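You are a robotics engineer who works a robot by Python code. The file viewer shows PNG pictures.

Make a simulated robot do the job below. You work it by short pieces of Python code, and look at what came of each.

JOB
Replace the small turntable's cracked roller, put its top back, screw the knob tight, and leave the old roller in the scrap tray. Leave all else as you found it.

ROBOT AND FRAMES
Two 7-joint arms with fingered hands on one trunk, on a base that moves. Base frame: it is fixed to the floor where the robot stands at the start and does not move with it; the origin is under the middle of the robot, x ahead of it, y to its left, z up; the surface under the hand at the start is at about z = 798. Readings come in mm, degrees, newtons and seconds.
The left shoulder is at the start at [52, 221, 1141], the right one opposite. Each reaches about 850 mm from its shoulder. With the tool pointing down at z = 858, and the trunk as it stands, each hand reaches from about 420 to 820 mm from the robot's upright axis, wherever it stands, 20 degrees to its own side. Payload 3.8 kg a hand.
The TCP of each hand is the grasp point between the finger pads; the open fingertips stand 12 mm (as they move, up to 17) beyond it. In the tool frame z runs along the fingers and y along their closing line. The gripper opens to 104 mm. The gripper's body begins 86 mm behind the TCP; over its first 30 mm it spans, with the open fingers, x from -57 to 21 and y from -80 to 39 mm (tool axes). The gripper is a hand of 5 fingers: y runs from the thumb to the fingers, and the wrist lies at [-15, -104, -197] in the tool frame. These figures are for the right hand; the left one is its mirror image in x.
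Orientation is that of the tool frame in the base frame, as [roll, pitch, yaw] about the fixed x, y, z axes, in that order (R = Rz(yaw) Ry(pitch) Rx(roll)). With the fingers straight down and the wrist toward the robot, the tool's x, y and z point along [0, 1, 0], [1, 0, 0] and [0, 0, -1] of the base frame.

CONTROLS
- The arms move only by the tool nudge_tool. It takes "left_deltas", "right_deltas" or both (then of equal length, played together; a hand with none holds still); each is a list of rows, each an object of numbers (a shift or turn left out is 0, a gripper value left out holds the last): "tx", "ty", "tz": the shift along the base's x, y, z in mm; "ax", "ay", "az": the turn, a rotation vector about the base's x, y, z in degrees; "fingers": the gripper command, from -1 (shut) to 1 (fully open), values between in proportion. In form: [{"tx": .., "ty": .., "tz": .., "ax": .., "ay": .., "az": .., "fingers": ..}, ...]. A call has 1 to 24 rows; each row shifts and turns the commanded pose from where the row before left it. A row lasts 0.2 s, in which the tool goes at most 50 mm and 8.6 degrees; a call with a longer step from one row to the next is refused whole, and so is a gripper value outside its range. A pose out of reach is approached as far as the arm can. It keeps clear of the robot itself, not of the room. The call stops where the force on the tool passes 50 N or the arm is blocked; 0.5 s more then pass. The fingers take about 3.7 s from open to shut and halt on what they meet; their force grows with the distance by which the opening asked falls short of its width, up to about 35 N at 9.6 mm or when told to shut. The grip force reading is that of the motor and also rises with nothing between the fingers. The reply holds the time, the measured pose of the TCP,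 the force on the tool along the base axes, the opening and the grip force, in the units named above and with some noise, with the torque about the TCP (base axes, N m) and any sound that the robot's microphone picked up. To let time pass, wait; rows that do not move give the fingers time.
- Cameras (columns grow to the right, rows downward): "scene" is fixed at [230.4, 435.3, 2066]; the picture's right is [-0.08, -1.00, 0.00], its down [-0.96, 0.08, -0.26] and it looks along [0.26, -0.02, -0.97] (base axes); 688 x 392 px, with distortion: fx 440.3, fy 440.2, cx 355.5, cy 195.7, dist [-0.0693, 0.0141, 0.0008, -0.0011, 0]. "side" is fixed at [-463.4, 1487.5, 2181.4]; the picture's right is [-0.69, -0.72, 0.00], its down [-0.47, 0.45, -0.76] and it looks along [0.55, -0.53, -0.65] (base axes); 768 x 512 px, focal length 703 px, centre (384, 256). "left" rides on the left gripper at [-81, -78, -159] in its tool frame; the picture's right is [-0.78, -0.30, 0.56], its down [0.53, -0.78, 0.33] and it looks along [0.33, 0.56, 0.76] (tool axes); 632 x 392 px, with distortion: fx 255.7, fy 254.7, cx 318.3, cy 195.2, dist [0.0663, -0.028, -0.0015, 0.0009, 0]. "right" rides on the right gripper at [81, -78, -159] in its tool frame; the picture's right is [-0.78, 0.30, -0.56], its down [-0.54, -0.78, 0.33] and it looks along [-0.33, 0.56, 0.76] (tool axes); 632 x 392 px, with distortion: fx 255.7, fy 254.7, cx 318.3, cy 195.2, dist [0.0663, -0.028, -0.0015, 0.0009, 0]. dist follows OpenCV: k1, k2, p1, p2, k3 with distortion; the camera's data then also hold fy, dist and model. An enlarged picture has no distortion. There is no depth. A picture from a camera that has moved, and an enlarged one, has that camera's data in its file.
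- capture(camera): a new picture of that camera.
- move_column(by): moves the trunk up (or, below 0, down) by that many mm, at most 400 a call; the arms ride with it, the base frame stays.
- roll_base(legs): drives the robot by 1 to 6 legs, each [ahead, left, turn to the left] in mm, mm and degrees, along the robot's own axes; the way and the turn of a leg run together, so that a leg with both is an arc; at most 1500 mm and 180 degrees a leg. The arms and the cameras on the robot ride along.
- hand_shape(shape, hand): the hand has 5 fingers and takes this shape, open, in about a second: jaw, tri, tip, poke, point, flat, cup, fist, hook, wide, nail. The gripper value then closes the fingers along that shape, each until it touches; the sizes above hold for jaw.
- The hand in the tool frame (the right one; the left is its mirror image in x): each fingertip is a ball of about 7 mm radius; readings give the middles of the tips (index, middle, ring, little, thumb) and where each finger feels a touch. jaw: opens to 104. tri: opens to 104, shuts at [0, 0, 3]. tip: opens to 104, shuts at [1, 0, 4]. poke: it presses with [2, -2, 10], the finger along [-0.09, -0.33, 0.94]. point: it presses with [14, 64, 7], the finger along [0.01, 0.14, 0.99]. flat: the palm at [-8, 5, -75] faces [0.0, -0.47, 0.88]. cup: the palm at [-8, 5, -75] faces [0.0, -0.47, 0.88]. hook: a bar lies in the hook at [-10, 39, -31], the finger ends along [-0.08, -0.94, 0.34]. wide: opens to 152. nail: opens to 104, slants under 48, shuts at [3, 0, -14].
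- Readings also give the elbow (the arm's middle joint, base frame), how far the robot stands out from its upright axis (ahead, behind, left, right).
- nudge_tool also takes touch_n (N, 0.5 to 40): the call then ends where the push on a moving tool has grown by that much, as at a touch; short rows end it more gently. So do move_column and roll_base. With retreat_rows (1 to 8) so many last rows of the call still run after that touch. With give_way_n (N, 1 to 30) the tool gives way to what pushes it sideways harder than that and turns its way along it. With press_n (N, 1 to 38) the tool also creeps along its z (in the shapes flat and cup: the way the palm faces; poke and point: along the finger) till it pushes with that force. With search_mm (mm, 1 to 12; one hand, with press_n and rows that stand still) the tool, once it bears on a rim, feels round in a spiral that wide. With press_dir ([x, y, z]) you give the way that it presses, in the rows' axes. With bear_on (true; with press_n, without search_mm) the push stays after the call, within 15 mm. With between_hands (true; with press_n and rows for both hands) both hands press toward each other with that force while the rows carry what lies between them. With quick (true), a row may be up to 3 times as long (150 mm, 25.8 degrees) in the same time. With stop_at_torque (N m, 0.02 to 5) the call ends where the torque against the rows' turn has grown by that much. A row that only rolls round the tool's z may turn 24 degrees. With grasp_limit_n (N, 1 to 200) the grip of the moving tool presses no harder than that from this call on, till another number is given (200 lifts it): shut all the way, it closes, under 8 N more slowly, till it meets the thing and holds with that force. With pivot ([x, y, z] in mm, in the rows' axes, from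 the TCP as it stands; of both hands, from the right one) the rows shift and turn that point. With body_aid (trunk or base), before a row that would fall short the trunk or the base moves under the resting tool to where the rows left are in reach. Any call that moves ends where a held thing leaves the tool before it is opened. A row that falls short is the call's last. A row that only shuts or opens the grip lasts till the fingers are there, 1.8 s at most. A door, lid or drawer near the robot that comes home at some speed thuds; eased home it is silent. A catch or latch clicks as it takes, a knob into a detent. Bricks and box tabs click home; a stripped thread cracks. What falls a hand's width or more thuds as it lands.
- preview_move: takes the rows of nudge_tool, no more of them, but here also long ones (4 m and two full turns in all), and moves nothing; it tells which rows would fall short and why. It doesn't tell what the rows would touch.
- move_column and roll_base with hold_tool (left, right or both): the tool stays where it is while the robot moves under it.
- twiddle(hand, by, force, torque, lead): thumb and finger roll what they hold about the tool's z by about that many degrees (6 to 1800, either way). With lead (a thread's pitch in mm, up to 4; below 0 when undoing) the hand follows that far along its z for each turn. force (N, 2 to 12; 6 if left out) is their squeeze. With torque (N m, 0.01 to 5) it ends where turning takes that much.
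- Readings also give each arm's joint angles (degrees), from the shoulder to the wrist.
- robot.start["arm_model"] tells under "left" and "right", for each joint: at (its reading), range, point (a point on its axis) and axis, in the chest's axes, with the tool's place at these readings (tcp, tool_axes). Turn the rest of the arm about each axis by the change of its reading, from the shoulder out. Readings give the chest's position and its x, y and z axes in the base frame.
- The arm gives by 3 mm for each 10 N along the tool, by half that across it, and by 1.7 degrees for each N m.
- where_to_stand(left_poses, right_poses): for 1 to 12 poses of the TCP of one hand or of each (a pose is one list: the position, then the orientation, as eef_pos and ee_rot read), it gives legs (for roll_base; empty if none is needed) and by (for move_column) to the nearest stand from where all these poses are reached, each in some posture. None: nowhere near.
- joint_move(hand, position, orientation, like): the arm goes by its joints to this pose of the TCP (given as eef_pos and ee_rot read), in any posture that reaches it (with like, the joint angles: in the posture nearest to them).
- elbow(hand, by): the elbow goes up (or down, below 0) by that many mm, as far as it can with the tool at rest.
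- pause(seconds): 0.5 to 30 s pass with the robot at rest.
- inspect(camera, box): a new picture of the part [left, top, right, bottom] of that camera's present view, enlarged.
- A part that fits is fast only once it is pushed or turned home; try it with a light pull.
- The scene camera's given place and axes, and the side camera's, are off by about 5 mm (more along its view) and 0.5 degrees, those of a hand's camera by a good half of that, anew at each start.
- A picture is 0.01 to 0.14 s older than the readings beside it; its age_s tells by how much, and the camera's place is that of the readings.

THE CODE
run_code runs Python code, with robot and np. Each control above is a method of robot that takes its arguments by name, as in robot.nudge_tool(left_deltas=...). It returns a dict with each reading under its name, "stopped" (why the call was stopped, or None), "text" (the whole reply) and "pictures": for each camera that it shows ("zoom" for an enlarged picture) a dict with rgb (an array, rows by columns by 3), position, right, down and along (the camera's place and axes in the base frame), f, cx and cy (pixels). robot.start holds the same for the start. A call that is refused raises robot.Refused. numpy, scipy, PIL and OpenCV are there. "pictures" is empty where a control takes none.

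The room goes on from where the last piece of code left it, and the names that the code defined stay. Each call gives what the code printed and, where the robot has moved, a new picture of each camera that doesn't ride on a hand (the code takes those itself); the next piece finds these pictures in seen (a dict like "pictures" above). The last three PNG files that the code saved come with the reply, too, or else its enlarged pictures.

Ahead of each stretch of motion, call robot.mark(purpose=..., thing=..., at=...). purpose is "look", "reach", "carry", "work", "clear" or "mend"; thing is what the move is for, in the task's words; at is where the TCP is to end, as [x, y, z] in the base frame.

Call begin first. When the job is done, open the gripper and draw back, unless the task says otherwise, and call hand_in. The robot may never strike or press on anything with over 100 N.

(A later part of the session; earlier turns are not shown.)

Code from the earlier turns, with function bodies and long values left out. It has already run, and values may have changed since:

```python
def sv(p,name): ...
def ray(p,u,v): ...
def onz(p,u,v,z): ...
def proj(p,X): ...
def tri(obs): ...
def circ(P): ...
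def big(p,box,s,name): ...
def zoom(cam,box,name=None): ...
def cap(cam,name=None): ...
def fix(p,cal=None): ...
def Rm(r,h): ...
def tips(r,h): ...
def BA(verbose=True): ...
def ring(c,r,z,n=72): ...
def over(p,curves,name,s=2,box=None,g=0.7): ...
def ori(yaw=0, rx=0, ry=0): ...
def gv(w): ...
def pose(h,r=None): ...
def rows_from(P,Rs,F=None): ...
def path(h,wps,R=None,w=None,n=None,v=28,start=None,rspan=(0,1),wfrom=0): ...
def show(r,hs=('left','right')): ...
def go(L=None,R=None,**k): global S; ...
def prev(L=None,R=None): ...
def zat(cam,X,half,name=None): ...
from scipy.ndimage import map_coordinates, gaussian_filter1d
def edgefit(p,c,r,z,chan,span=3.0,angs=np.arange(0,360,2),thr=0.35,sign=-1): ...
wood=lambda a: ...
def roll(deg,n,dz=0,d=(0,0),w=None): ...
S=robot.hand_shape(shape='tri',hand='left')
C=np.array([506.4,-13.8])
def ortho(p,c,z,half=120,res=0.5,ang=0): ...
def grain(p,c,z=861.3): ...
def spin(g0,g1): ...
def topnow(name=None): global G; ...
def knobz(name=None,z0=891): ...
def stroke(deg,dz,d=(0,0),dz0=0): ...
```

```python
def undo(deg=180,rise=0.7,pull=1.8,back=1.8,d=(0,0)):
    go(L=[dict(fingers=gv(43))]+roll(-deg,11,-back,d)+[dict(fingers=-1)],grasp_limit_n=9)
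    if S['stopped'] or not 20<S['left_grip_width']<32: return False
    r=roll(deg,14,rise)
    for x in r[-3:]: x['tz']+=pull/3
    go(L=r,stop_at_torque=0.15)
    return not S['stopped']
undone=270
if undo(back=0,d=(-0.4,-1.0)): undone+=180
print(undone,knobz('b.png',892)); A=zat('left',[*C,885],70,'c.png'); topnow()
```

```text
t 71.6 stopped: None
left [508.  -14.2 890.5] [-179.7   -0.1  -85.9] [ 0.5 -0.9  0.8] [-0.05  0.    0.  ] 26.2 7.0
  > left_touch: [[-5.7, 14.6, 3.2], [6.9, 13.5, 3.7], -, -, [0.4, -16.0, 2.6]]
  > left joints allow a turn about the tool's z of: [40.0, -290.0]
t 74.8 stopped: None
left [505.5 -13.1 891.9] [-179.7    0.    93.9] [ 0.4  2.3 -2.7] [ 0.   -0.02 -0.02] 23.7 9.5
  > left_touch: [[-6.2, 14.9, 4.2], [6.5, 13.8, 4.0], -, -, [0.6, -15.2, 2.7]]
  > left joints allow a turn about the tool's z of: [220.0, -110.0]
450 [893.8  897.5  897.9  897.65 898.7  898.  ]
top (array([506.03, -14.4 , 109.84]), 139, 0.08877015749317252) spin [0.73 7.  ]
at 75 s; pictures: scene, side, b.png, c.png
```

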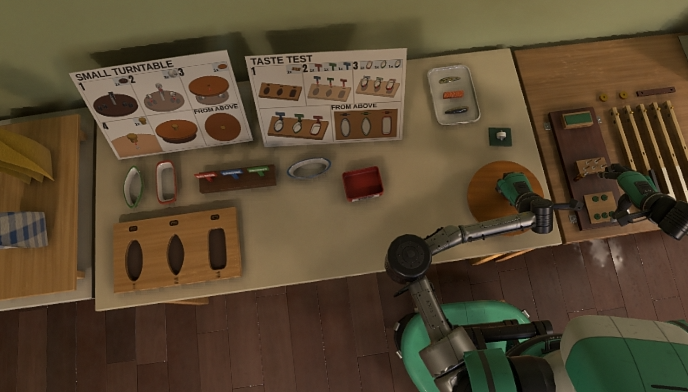

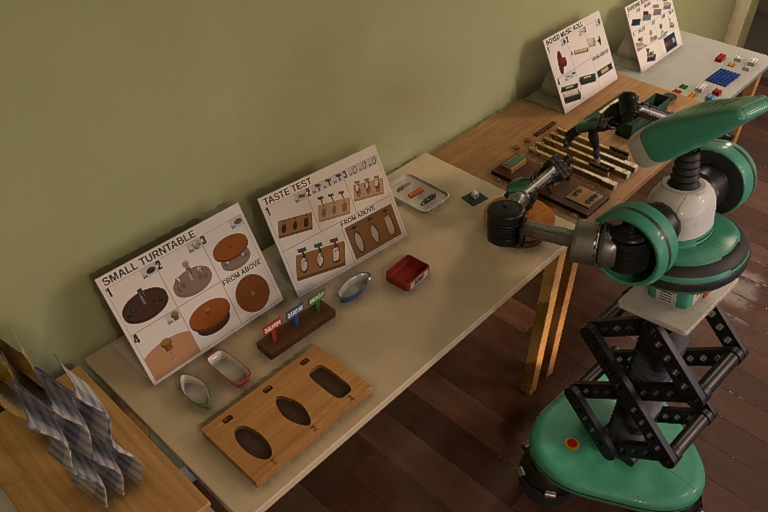

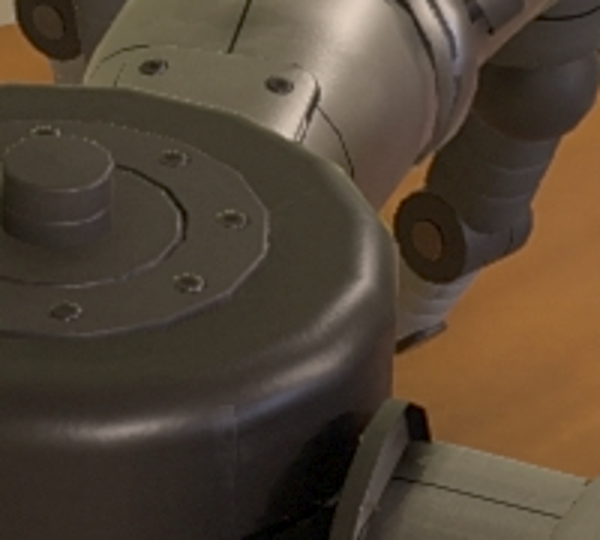

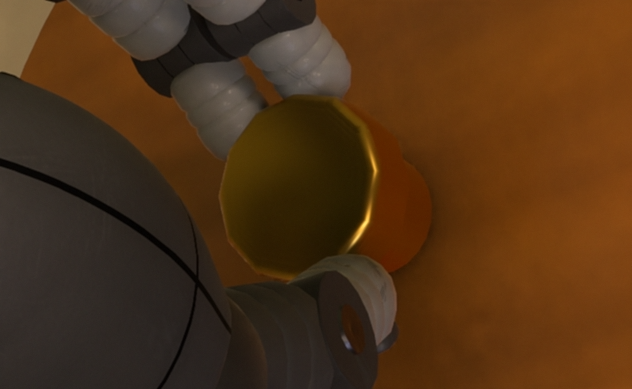

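```python
def meanF(h,n=5):
    return np.mean([robot.capture(camera='scene')[h+'_wrist_force'] for _ in range(n)],0)
r=robot.capture(camera='left'); print([k for k in r.keys()])
def undo(deg=180,rise=0.55,pull=1.8,back=1.8,d=(0,0)):
    go(L=[dict(fingers=gv(42))]+roll(-deg,11,-back,d)+[dict(fingers=-1)],grasp_limit_n=9)
    if S['stopped'] or not 20<S['left_grip_width']<32: return False
    r=roll(deg,14,rise)
    for x in r[-3:]: x['tz']+=pull/3
    go(L=r+[{},{}],stop_at_torque=0.15)
    return not S['stopped']
for i in range(2):
    if not undo(): break
    undone+=180
    if S['left_mean force'][2]>-1.8: break
print(undone); A=zat('left',[*C,885],70,'c.png'); topnow()
```

```text
['stopped', 'text', 'taken', 'pictures']
t 80.1 stopped: None
left [507.1 -13.5 893. ] [-180.     0.   -86.2] [0.1 0.1 0.2] [-0.01 -0.05  0.04] 23.7 8.9
  > left_touch: [[-5.8, 12.7, 3.7], [5.6, 13.6, 4.0], -, -, [0.4, -15.8, 3.2]]
  > left joints allow a turn about the tool's z of: [40.0, -290.0]
t 83.4 stopped: None
left [507.  -14.  892.7] [179.9   0.1  93.7] [ 0.7 -0.5 -0.9] [ 0.02  0.03 -0.05] 23.4 8.7
  > left_mean force: [1.04, -0.45, -0.79]
  > left_touch: [[-6.1, 14.0, 3.2], [7.2, 13.8, 3.8], -, -, [0.2, -15.1, 2.3]]
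  > right_mean force: [-0.05, 0.35, -0.11]
  > left joints allow a turn about the tool's z of: [220.0, -110.0]
630
top (array([506.05, -14.44, 109.85]), 135, 0.09959989473635744) spin [0.74 7.  ]
at 83 s; pictures: scene, side, c.png
```

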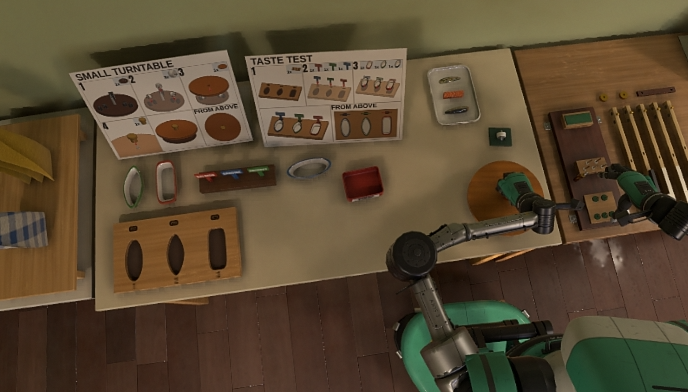

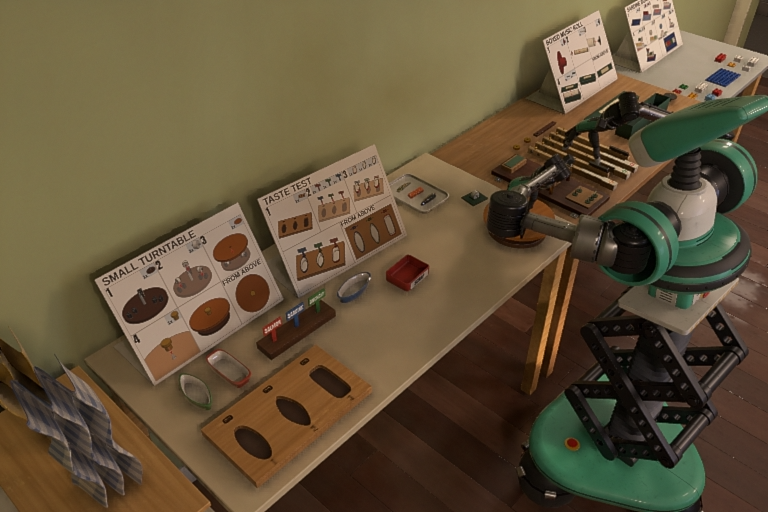

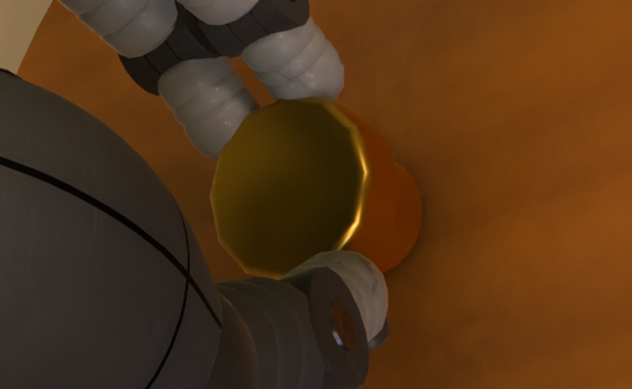

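```python
go(L=[dict(tz=1.0)]*3+[{},{}],touch_n=2.5)
A=zat('left',[*C,885],70,'c.png')
```

```text
t 84.5 stopped: stopped in row 3 (left hand): the force on the tool changed by as much as was asked; the commanded pose now lies on the row's line, as far along as the tool got
left [507.3 -14.1 892.9] [179.9  -0.2  93.7] [-0.9  0.  -1.7] [ 0.    0.02 -0.01] 23.0 8.9
  > left_touch: [[-5.8, 13.6, 4.4], [7.2, 13.9, 4.2], -, -, [0.1, -15.3, 4.0]]
  > left joints allow a turn about the tool's z of: [220.0, -110.0]
  > stopped in row 3 (left hand): the force on the tool changed by as much as was asked; the commanded pose now lies on the row's line, as far along as the tool got
at 85 s; pictures: scene, side, c.png
```

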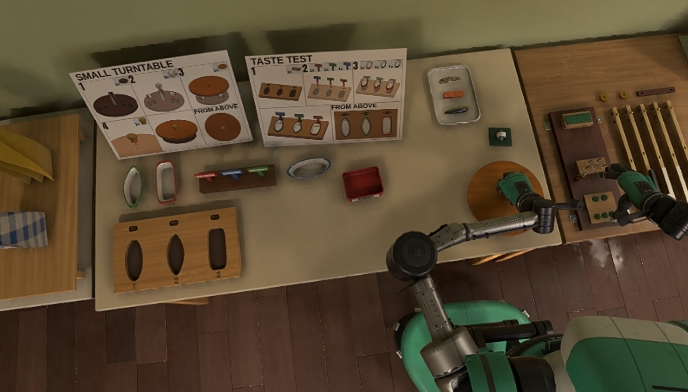

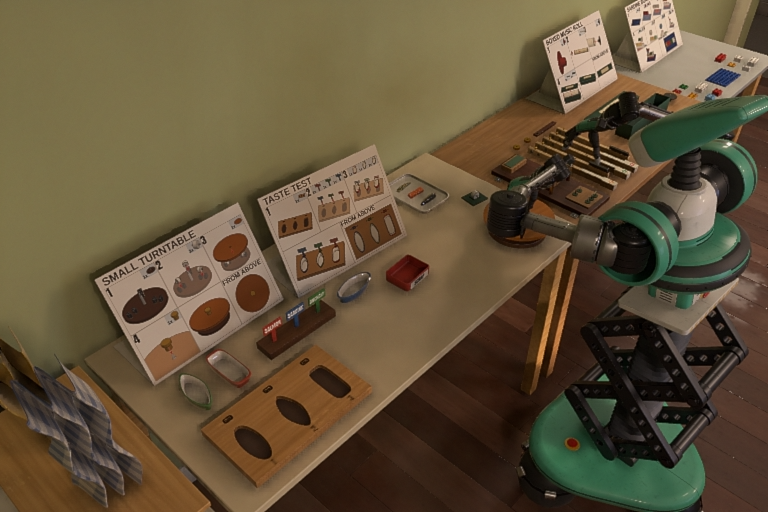

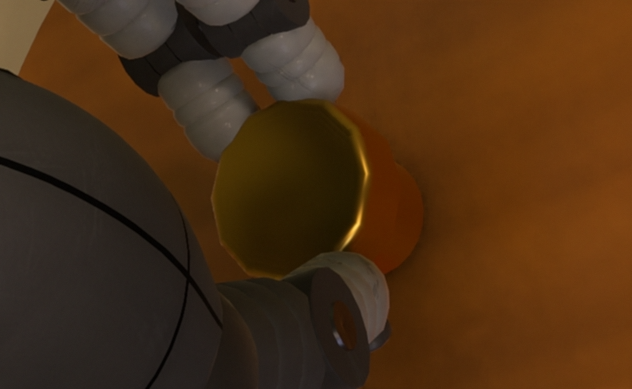

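```python
for i in range(3):
    if not undo(pull=2.8,back=1.0 if i==0 else 2.8,rise=0.6): break
    undone+=180
    if S['left_mean force'][2]>-1.6: break
print(undone); A=zat('left',[*C,885],70,'c.png'); topnow()
```

```text
t 89.9 stopped: None
left [508.  -14.1 893.2] [179.8  -0.1 -86.3] [ 0.1 -1.2 -1. ] [-0.01  0.02  0.02] 22.3 8.0
  > left_touch: [[-6.5, 13.9, 5.1], [7.3, 14.0, 4.0], -, -, [-0.3, -15.7, 4.1]]
  > left joints allow a turn about the tool's z of: [40.0, -290.0]
t 93.2 stopped: None
left [506.  -13.9 892.7] [-179.7    0.5   93.7] [ 2.4  1.  -3.3] [ 0.01 -0.04 -0.08] 22.0 9.1
  > left_mean force: [2.23, 2.27, -3.06]
  > left_touch: [[-6.0, 13.7, 4.5], [7.4, 13.3, 3.5], -, -, [0.4, -15.1, 3.1]]
  > right_mean force: [-0.29, 0.1, 0.07]
  > left joints allow a turn about the tool's z of: [220.0, -110.0]
t 99.0 stopped: None
left [506.6 -14.8 892.6] [-179.8   -0.2  -86.2] [ 0.1  0.5 -0.5] [ 0.01 -0.06  0.  ] 24.0 7.8
  > left_touch: [[-7.1, 13.8, 4.4], [7.1, 13.0, 3.5], -, -, [0.0, -16.0, 4.2]]
  > left joints allow a turn about the tool's z of: [40.0, -290.0]
t 102.4 stopped: None
left [506.5 -13.9 893.9] [-179.7    0.6   93.9] [ 3.3  2.6 -3.6] [ 0.01 -0.05 -0.03] 23.6 8.6
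  > left_mean force: [3.12, 2.65, -4.0]
  > left_touch: [[-7.6, 15.2, 4.8], [7.0, 13.6, 4.5], -, -, [-0.1, -15.0, 3.6]]
  > right_mean force: [-0.08, 0.02, 0.11]
  > left joints allow a turn about the tool's z of: [220.0, -110.0]
t 108.2 stopped: None
left [506.6 -14.3 893.4] [179.9   0.  -86.1] [-2.3  0.6  0.2] [-0.01 -0.01 -0.01] 23.8 9.1
  > left_touch: [[-7.3, 12.8, 4.9], [7.5, 13.3, 3.7], -, -, [0.3, -15.4, 2.9]]
  > left joints allow a turn about the tool's z of: [40.0, -290.0]
t 111.6 stopped: None
left [506.4 -13.2 892.6] [-179.9    0.1   93.8] [ 1.8  0.1 -4.5] [-0.01 -0.01 -0.02] 22.6 9.0
  > left_mean force: [1.27, 1.36, -4.98]
  > left_touch: [[-7.7, 13.6, 4.8], [6.6, 13.0, 4.8], -, -, [-1.2, -15.7, 4.0]]
  > right_mean force: [-0.08, 0.28, 0.21]
  > left joints allow a turn about the tool's z of: [220.0, -110.0]
1170
top (array([506.13, -14.61, 109.83]), 134, 0.10021818803829774) spin [0.71 7.  ]
at 112 s; pictures: scene, side, c.png
```

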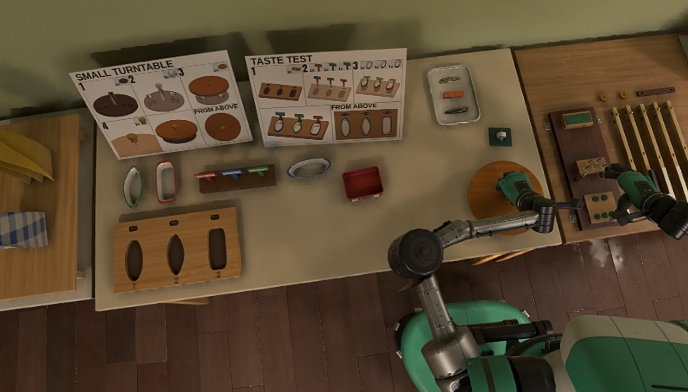

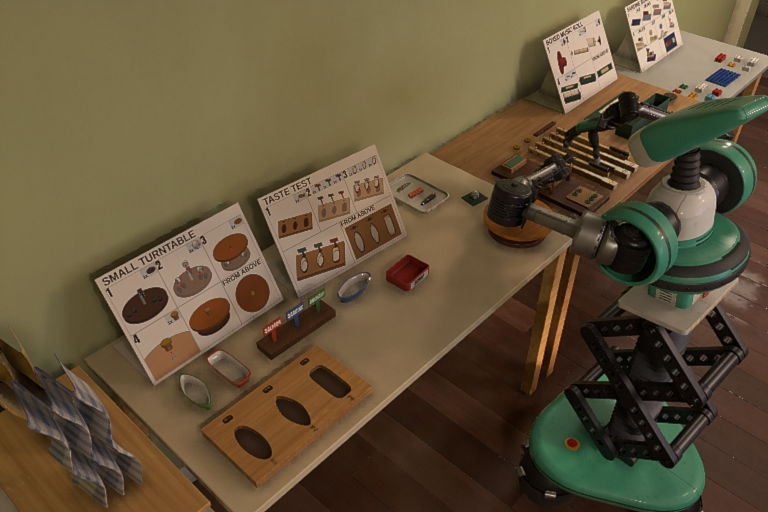

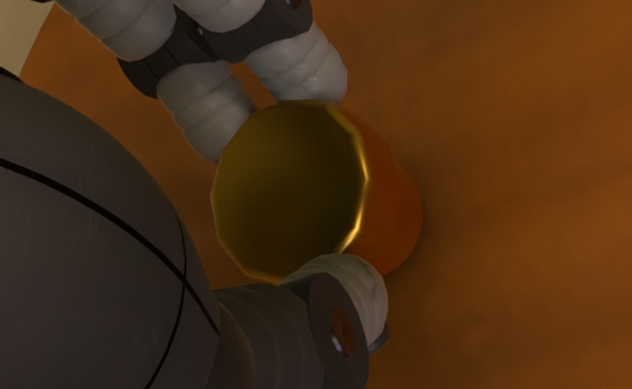

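```python
print(S['left_joint angles'],S['left_elbow'])
D=zat('side',[*C,860],64,'a.png'); B=zat('right',[*C,875],60,'b.png'); big(A,(150,50,500,340),3,'c.png')
vs=[(290,100),(329,101),(357,132),(367,179),(358,226),(247,274),(219,243),(211,198),(223,153),(252,117)]
for z in (891,893,895):
    V=np.array([onz(fix(A),u,v,z) for u,v in vs]); print(z,circ(V))
```

```text
[104.6, 22.9, -104.2, 106.5, 54.4, -77.6, 95.0] [331.2, 307.9, 1162.2]
891 (array([507.62, -11.75]), np.float64(15.630211878096409), np.float64(0.2827361402917262))
893 (array([506.72, -12.8 ]), np.float64(15.43670094937011), np.float64(0.2792357057793848))
895 (array([505.82, -13.84]), np.float64(15.243190020640695), np.float64(0.2757352712670468))
at 112 s; pictures: a.png, b.png, c.png
```

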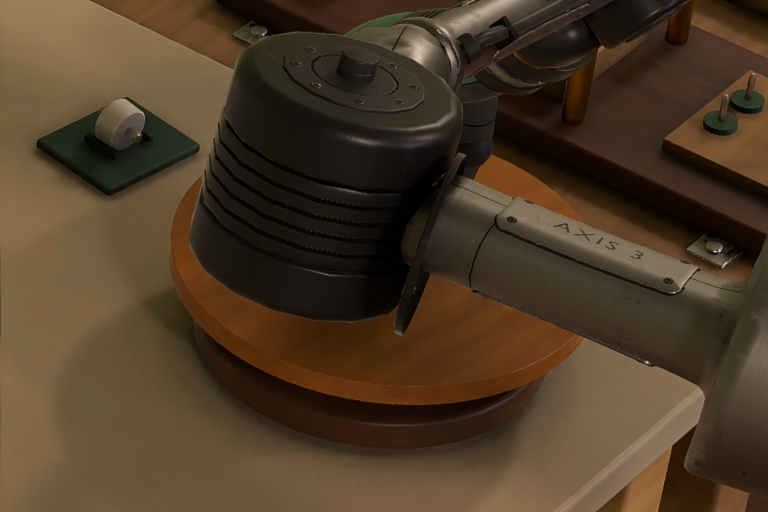

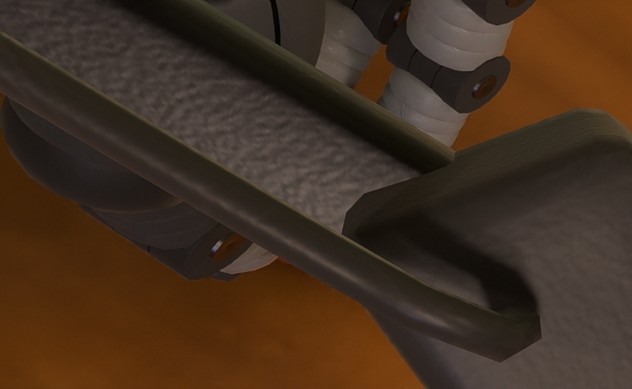

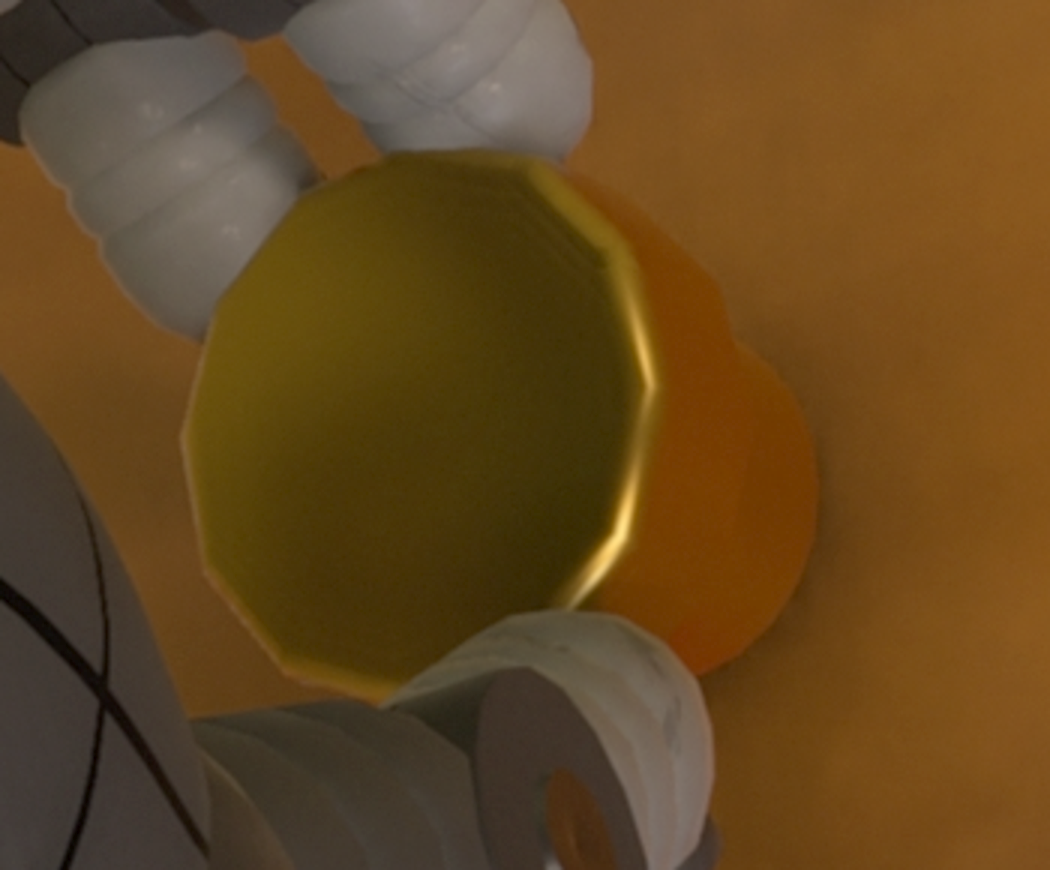

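```python
for i in range(4):
    if not undo(pull=2.4,back=2.8 if i==0 else 2.4,rise=0.5,d=(0,0.4) if i==0 else (0,0)): break
    undone+=180
    if S['left_mean force'][2]>-1.6: break
print(undone); A=zat('left',[*C,885],70,'c.png'); topnow()
Af=cap('left'); print(edgefit(Af,C,110,861.3,wood)); D=zat('side',[*C,860],64,'a.png')
```

```text
t 117.3 stopped: None
left [506.5 -12.8 894.2] [180.   -0.1 -86.3] [-0.5 -0.1  0. ] [0.03 0.02 0.  ] 25.1 6.9
  > left_touch: [[-5.3, 14.5, 6.0], [6.9, 13.1, 4.0], -, -, [-0.2, -16.0, 2.5]]
  > left joints allow a turn about the tool's z of: [40.0, -290.0]
t 120.7 stopped: None
left [506.2 -13.9 893.5] [-179.8    0.4   93.8] [ 1.4  1.7 -2.2] [ 0.01 -0.01 -0.05] 25.6 8.9
  > left_mean force: [1.14, 2.98, -2.46]
  > left_touch: [[-6.0, 14.3, 3.6], [6.5, 13.7, 4.3], -, -, [-0.5, -15.3, 3.1]]
  > right_mean force: [-0.05, -0.33, 0.06]
  > left joints allow a turn about the tool's z of: [210.0, -110.0]
t 126.1 stopped: None
left [506.3 -14.2 893.6] [-179.9   -0.2  -86.1] [-2.4  0.  -0.6] [ 0.01 -0.02  0.  ] 24.7 8.4
  > left_touch: [[-6.0, 13.9, 4.9], [6.6, 12.6, 4.4], -, -, [-0.1, -16.1, 3.6]]
  > left joints allow a turn about the tool's z of: [40.0, -290.0]
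t 129.6 stopped: None
left [506.1 -14.8 896.3] [-179.8    0.2   93.9] [-0.1 -0.2  0. ] [-0.03 -0.01  0.02] 23.9 9.2
  > left_mean force: [0.63, 0.95, -0.64]
  > left_touch: [[-7.0, 13.8, 5.7], [5.9, 12.6, 4.3], -, -, [-0.6, -16.0, 2.8]]
  > right_mean force: [-0.06, 0.36, -0.11]
  > left joints allow a turn about the tool's z of: [210.0, -110.0]
1530
top (array([506.2 , -14.7 , 109.86]), 142, 0.10003464064138967) spin [0.72 7.  ]
(array([506.23, -13.61, 109.75]), 110, 0.08217871727261183)
at 130 s; pictures: scene, side, c.png, a.png
```

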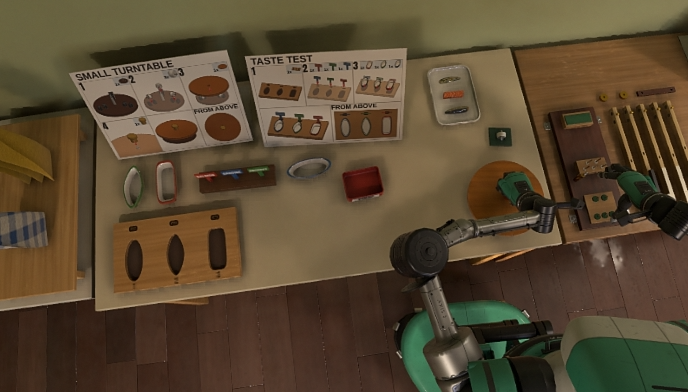

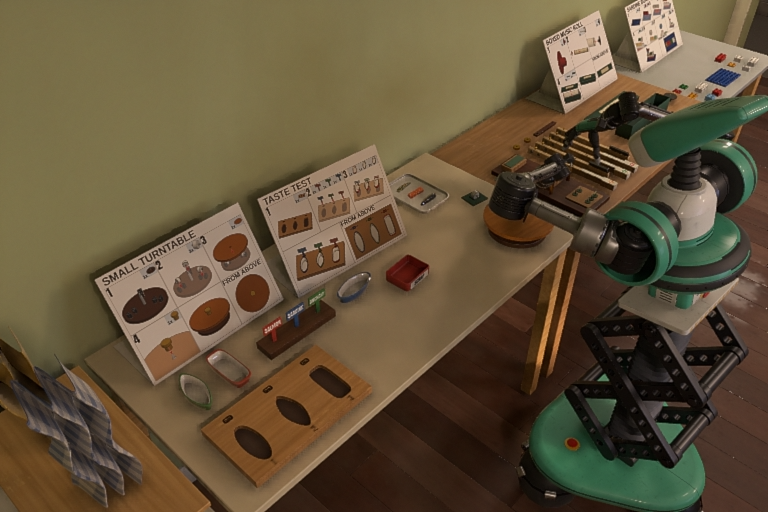

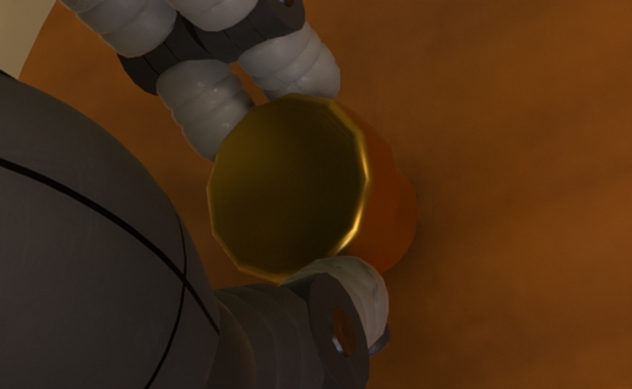

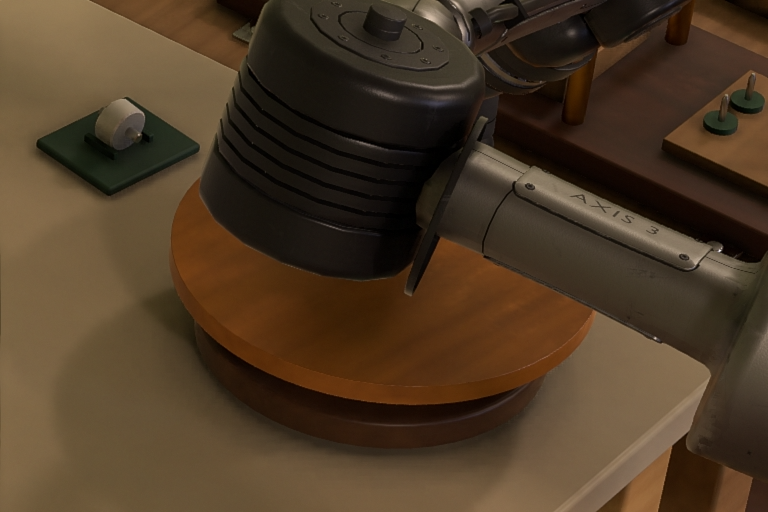

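```python
KN=np.array([640,110.]); A_off=A; S_off=S
robot.mark(purpose='carry',thing='knob',at=[*KN,825])
go(L=[dict(tz=z) for z in (2,3,4,5,5)],touch_n=3.5)
A=zat('left',[*C,885],70,'c.png')
```

```text
t 131.1 stopped: None
left [507.4 -14.  914.6] [-179.8    0.1   93.9] [-0.1 -0.7  0.3] [ 0.02  0.03 -0.03] 23.6 8.8
  > left_touch: [[-6.5, 13.2, 4.4], [6.0, 13.3, 3.7], -, -, [0.0, -16.1, 3.4]]
  > left joints allow a turn about the tool's z of: [210.0, -120.0]
at 131 s; pictures: scene, side, c.png
```

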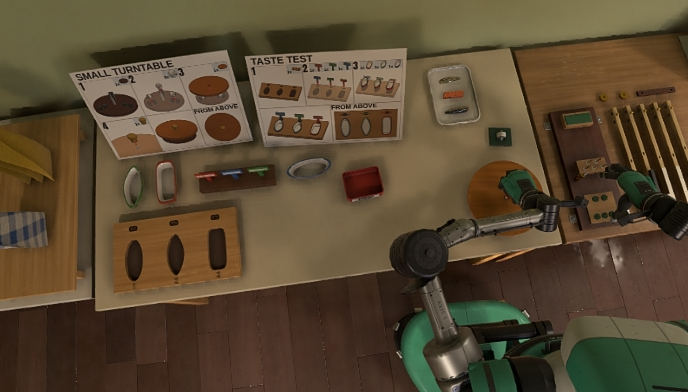

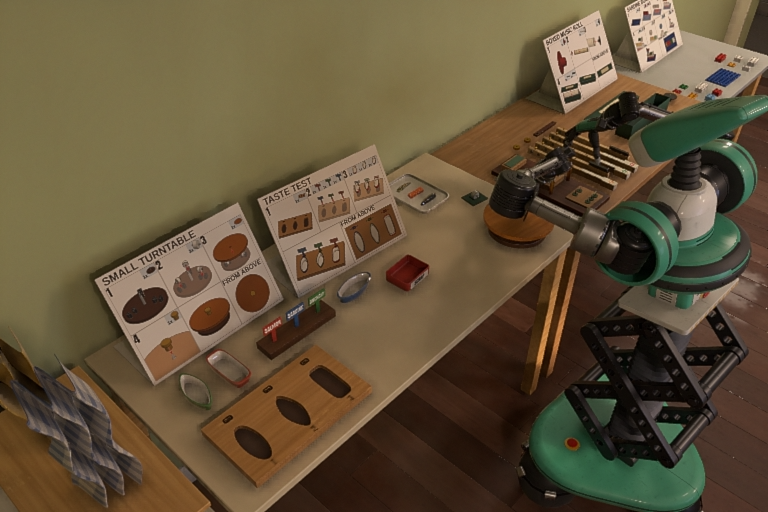

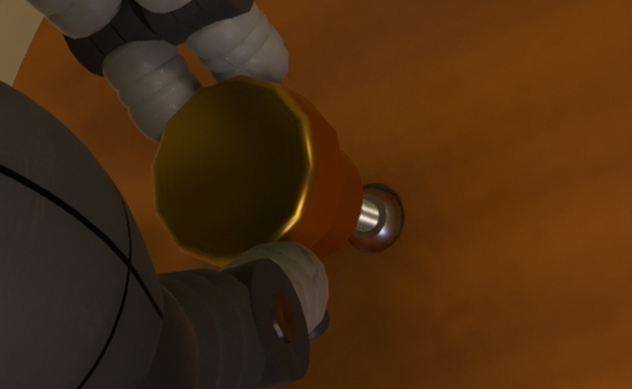

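```python
A_up=A; S_up=S
go(L=path('left',[[570,45,915],[630,101,885],[*KN,833]],ori(0),n=11))
go(L=[dict(tz=-2.0)]*7,touch_n=2.0)
A=zat('left',[*KN,815],70,'a.png'); B=zat('right',[*C,865],40,'b.png'); D=zat('side',[*KN,815],64,'c.png')
```

```text
t 133.9 stopped: None
left [638.5 108.3 831.4] [179.8   0.   90. ] [ 0.4 -0.8 -0.9] [0.01 0.   0.01] 23.8 8.6
  > left_touch: [[-7.2, 13.3, 4.8], [6.1, 13.0, 3.6], -, -, [0.1, -16.2, 3.5]]
  > left joints allow a turn about the tool's z of: [90.0, -90.0]
t 135.5 stopped: stopped in row 5 (left hand): the force on the tool changed by as much as was asked; the commanded pose now lies on the row's line, as far along as the tool got
left [638.9 110.3 827.1] [179.8   0.   90. ] [0.1 0.6 0.8] [ 0.02 -0.02  0.  ] 23.5 9.0
  > left_touch: [[-7.2, 13.9, 5.2], [7.0, 12.8, 4.5], -, -, [-1.3, -16.2, 3.0]]
  > left joints allow a turn about the tool's z of: [90.0, -90.0]
  > stopped in row 5 (left hand): the force on the tool changed by as much as was asked; the commanded pose now lies on the row's line, as far along as the tool got
at 136 s; pictures: scene, side, a.png, b.png, c.png
```

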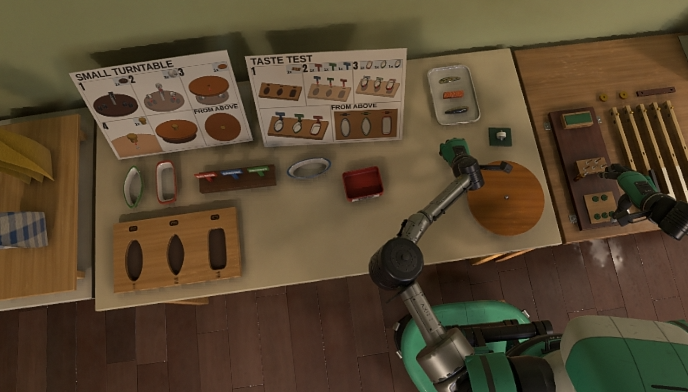

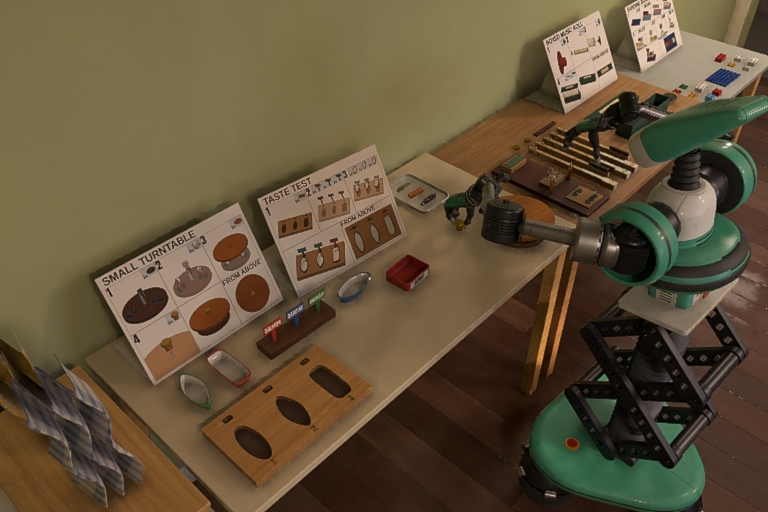

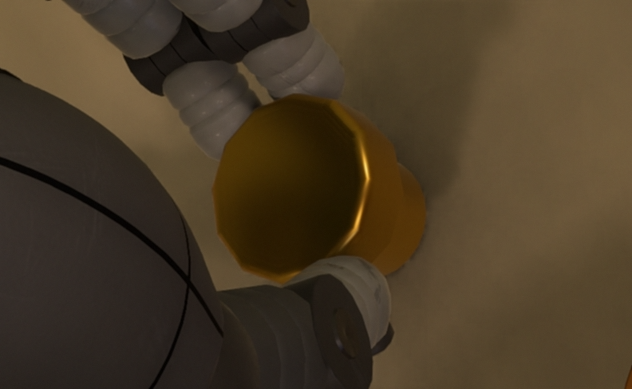

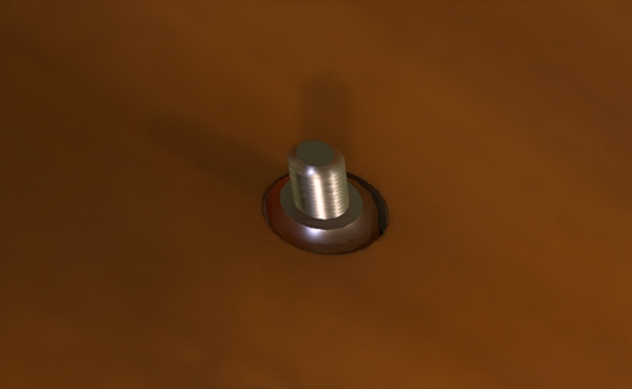

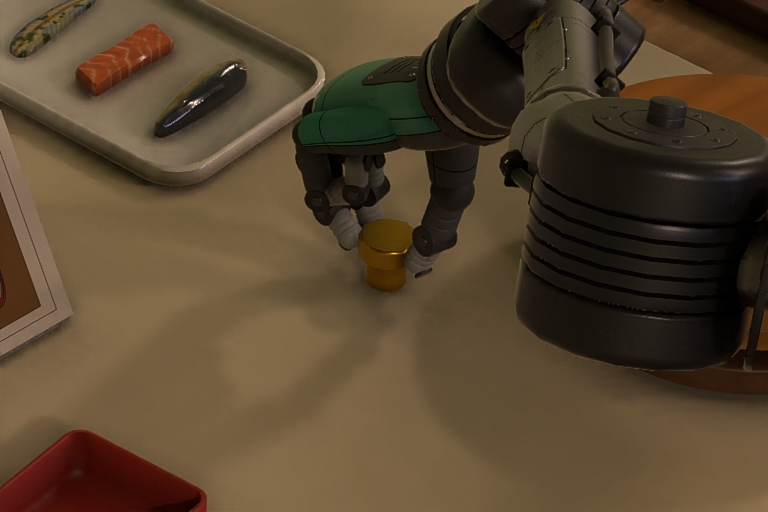

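```python
print('knob on table',tri([(fix(A),291,187),(fix(D),387,236)]))
print('stud',onz(fix(B),320,203,862.3),'hole',onz(fix(B),325,212,861.3),[onz(fix(B),314,153,z) for z in(870,872)],np.linalg.norm(onz(fix(B),262,205,861.3)-onz(fix(B),389,219,861.3)))
S_kn=S; A_kn=A
C=np.array([506.2,-14.3])
robot.mark(purpose='clear',thing='knob',at=[635,110,865])
go(L=[dict(fingers=gv(42))])
robot.mark(purpose='reach',thing='top',at=[506,87,860])
S=robot.hand_shape(shape='tip',hand='right')
RL=ori(0,-12); RR=ori(0,12)
go(L=path('left',[[637,110,858],[590,110,888],[506,100,884]],RL,w=104,n=11),
   R=path('right',[[495,-145,940],[506,-129,884]],RR,w=104,n=11))
S=robot.hand_shape(shape='tip',hand='left'); show(S)
print(tips(S,'left'),tips(S,'right'))
```

```text
knob on table (array([639.11, 108.68, 826.73]), [0.7, 0.7])
stud [506.44 -13.83 862.3 ] hole [506.06 -14.69 861.3 ] [array([509.1 , -11.69, 870.  ]), array([508.23, -12.45, 872.  ])] 13.798440701131414
t 137.0 stopped: None
left [639.  110.2 826.9] [179.8   0.   90. ] [0.1 0.  0.1] [-0.01  0.02  0.03] 42.1 0.2
  > left_mean force: [-0.04, 0.15, 0.11]
  > right_mean force: [0.23, 0.19, 0.08]
  > left joints allow a turn about the tool's z of: [90.0, -90.0]
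t 140.6 stopped: None
left [505.8  99.7 883. ] [-179.8   11.7   89.6] [0.2 0.1 0.4] [0.01 0.   0.02] 97.5 0.0
right [ 504.  -127.6  884.7] [-179.8  -11.9   90.2] [ 0.7 -1.   1.2] [-0.02 -0.01  0.01] 104.1 0.1
  > left joints allow a turn about the tool's z of: [40.0, -110.0]
  > right joints allow a turn about the tool's z of: [120.0, -210.0]
t 141.6 stopped: None
left [506.   99.7 883.1] [-179.7   11.8   89.6] [ 0.   0.4 -0.9] [-0.02 -0.01  0.01] 93.7 0.1
right [ 504.  -127.7  885. ] [-179.8  -11.9   90.2] [-0.6  0.6 -0.4] [-0.01  0.    0.02] 104.1 0.1
[[559.76  97.65 878.97]
 [504.34 116.82 922.95]
 [498.84 135.4  931.47]
 [498.66 147.72 936.15]
 [446.3  100.03 882.21]] [[ 562.29 -127.12  882.73]
 [ 500.23 -146.29  928.52]
 [ 497.12 -163.68  932.94]
 [ 496.59 -176.14  938.7 ]
 [ 444.2  -127.59  883.95]]
at 142 s; pictures: scene, side
```

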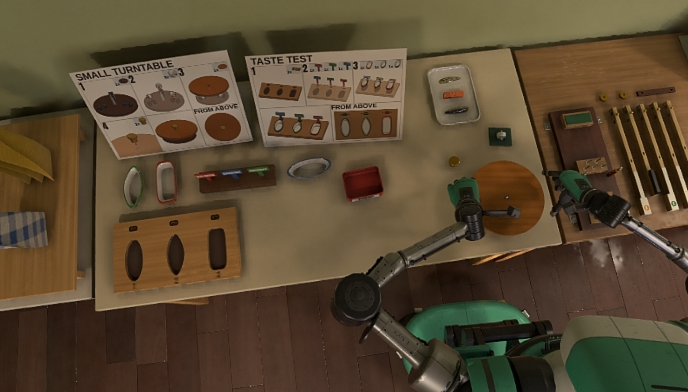

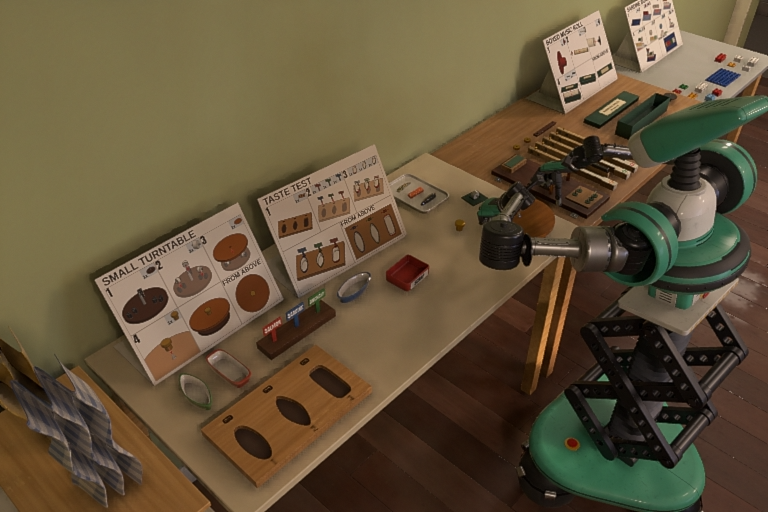

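```python
go(L=path('left',[[506.8,96,866],[506.8,C[1]+105,860.6]],RL,w=104,n=4),
   R=path('right',[[506.8,-125,866],[506.8,C[1]-105,860.2]],RR,w=104,n=4))
def rimtips(c):
    for h in('left','right'):
        T=tips(S,h)[[0,4]]; print(h,T.ravel(),'r',np.linalg.norm(T[:,:2]-c,axis=1))
rimtips(C)
Af=cap('left','a.png'); Bf=cap('right','b.png'); G=zat('scene',[505,-12,865],110,'c.png')
print(edgefit(Af,C,110,861.3,wood),edgefit(Bf,C,110,861.3,wood))
```

```text
t 145.0 stopped: None
left [507.4  90.3 860.5] [179.7  11.8  90. ] [-0.1 -0.5 -0.1] [0.04 0.   0.01] 93.8 0.1
right [ 507.1 -119.2  859.1] [179.7 -11.9  89.8] [-0.9 -0.3 -0.1] [ 0.01 -0.03 -0.02] 104.1 0.1
  > left joints allow a turn about the tool's z of: [40.0, -110.0]
  > right joints allow a turn about the tool's z of: [120.0, -210.0]
left [561.22  88.74 856.93 448.9   89.39 859.56] r [116.81 118.47]
right [ 565.41 -119.13  857.32  447.31 -118.56  857.54] r [120.4  119.74]
(array([507.39, -14.14, 109.14]), 88, 0.08086561177998419) (array([507.09, -14.59, 109.68]), 104, 0.12954186957288982)
at 145 s; pictures: scene, side, a.png, b.png, c.png
```

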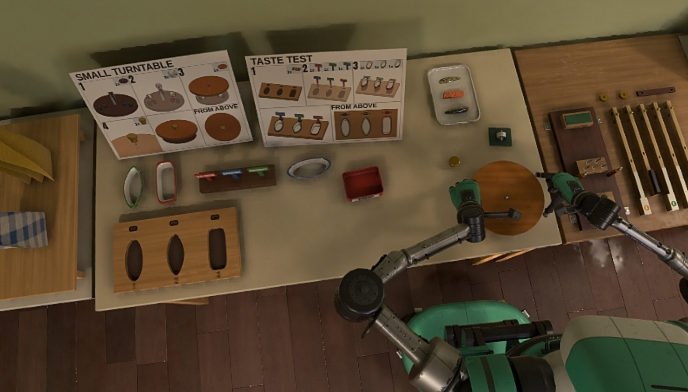

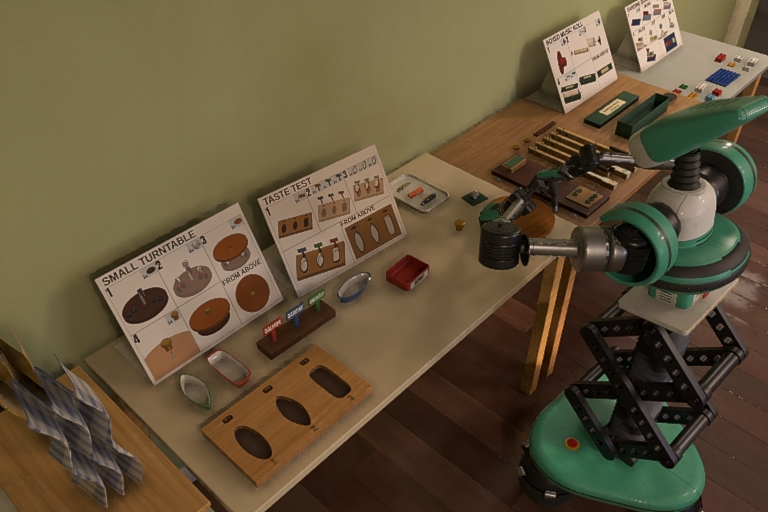

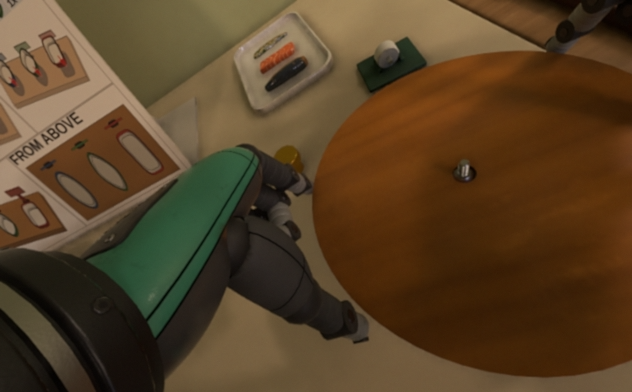

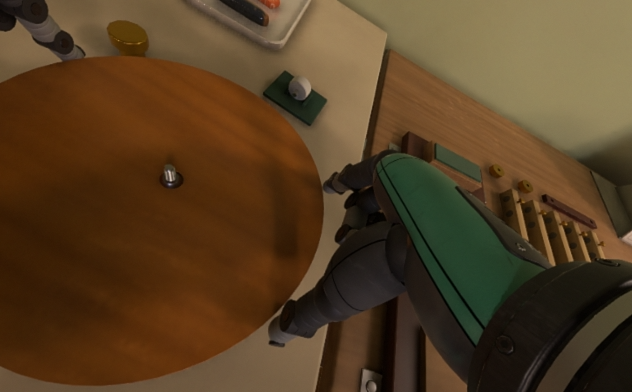

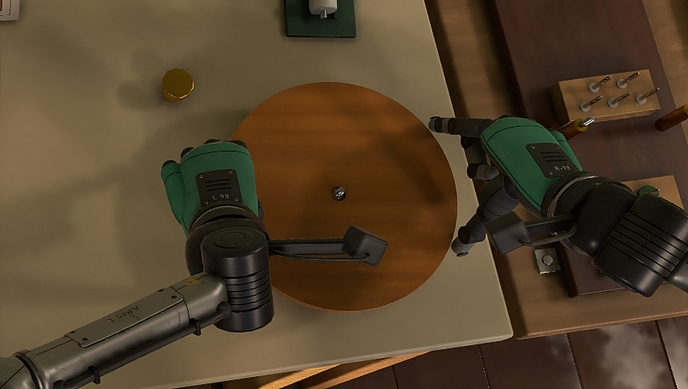

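```python
go(L=[dict(tz=-0.8,ay=-0.8,tx=0.7),dict(ty=-2),dict(ty=-2),dict(ty=-1.6),{},{}],
   R=[dict(ty=2.8),dict(ty=2),dict(ty=2),dict(ty=1.6),{},{}],grasp_limit_n=200)
rimtips(C)
A=zoom('left',[260,150,420,360],'a.png'); B=zoom('right',[220,150,380,360],'b.png'); topnow()
```

```text
t 149.1 stopped: None
left [504.5  85.4 861. ] [178.9  11.8  90. ] [-0.2  1.7  0.3] [-0.04  0.04  0.03] 97.6 0.1
right [ 508.1 -112.   859.4] [179.7 -11.9  89.9] [-0.3 -2.1  0.7] [0.02 0.04 0.11] 104.1 0.1
  > left_mean force: [-0.02, 1.22, -0.21]
  > left_touch: [[-5.3, 56.2, 1.0], -, -, -, [-6.4, -55.9, 0.5]]
  > right_mean force: [-0.57, -2.09, -0.05]
  > right_touch: [[5.7, 53.8, -0.2], -, -, -, [4.1, -55.1, -1.5]]
  > left joints allow a turn about the tool's z of: [40.0, -110.0]
  > right joints allow a turn about the tool's z of: [120.0, -210.0]
left [564.82  85.17 860.39 444.73  85.82 858.62] r [115.46 117.48]
right [ 567.61 -111.45  858.22  447.3  -113.25  858.07] r [114.93 115.15]
top (array([506.78, -13.22, 109.88]), 143, 0.10527976561341745) spin [0.5 7. ]
at 150 s; pictures: scene, side, a.png, b.png
```

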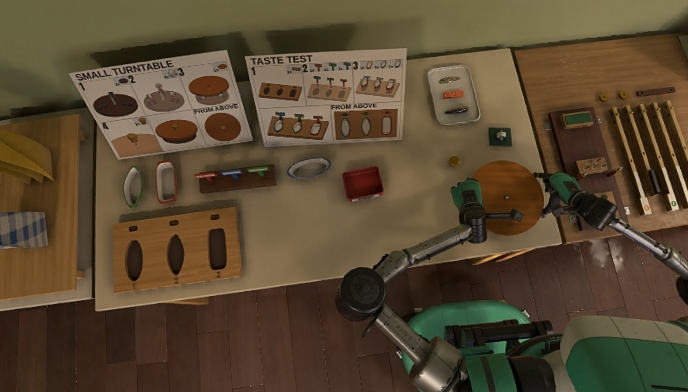

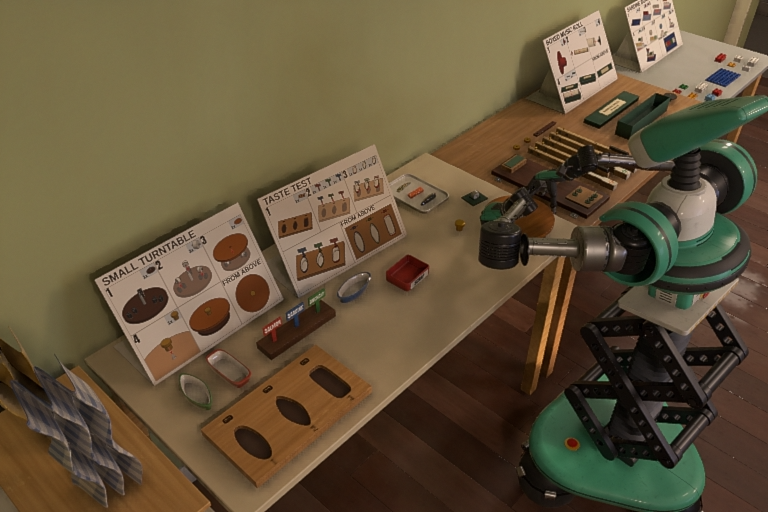

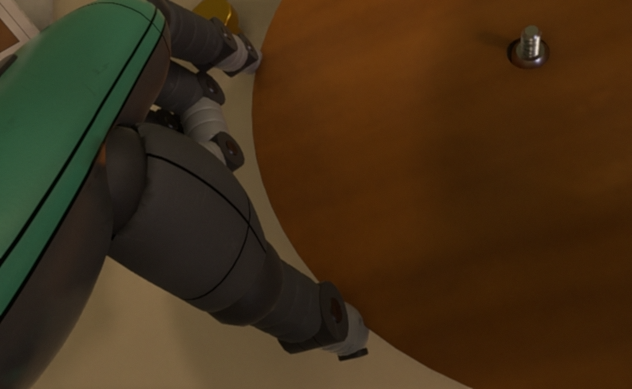

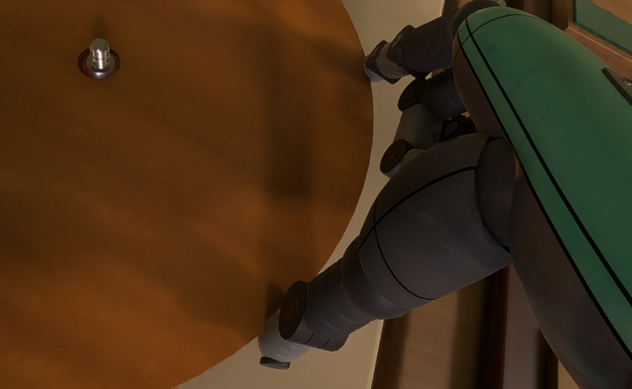

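```python
go(L=[dict(tz=-2.4,tx=1.2,ay=0.5),dict(ty=-1.5),dict(ty=-1.5),dict(ty=-1.5),{},{}],
   R=[dict(tz=-1.0,tx=-0.6),dict(ty=1.2),dict(ty=1.2),dict(ty=1.1),{},{}])
rimtips(C)
A=zoom('left',[260,150,420,360],'a.png'); B=zoom('right',[220,150,380,360],'b.png'); topnow(); D=zat('side',[520,60,860],64,'c.png')
```

```text
t 153.9 stopped: None
left [508.6  85.3 859. ] [179.5  11.8  90.2] [-1.7 10.7  1.3] [ 0.01  0.03 -0.12] 95.1 0.1
right [ 508.3 -112.4  858.7] [179.6 -11.8  89.5] [  0.3 -10.9   1.5] [ 0.01  0.08 -0.11] 86.5 0.1
  > left_mean force: [-1.36, 9.68, 2.73]
  > left_touch: [[-4.0, 53.3, -0.6], -, -, -, [-3.9, -55.3, 2.6]]
  > right_mean force: [0.59, -10.46, 0.92]
  > right_touch: [[4.0, 48.6, 2.4], -, -, -, [3.0, -54.7, 2.3]]
  > left joints allow a turn about the tool's z of: [40.0, -110.0]
  > right joints allow a turn about the tool's z of: [120.0, -210.0]
left [566.41  85.51 858.08 449.41  85.64 857.23] r [116.57 114.95]
right [ 559.83 -111.91  855.18  450.71 -112.15  856.5 ] r [111.37 112.49]
top (array([507.08, -13.51, 110.01]), 143, 0.10640468596412234) spin [0.55 8.  ]
at 155 s; pictures: scene, side, a.png, b.png, c.png
```

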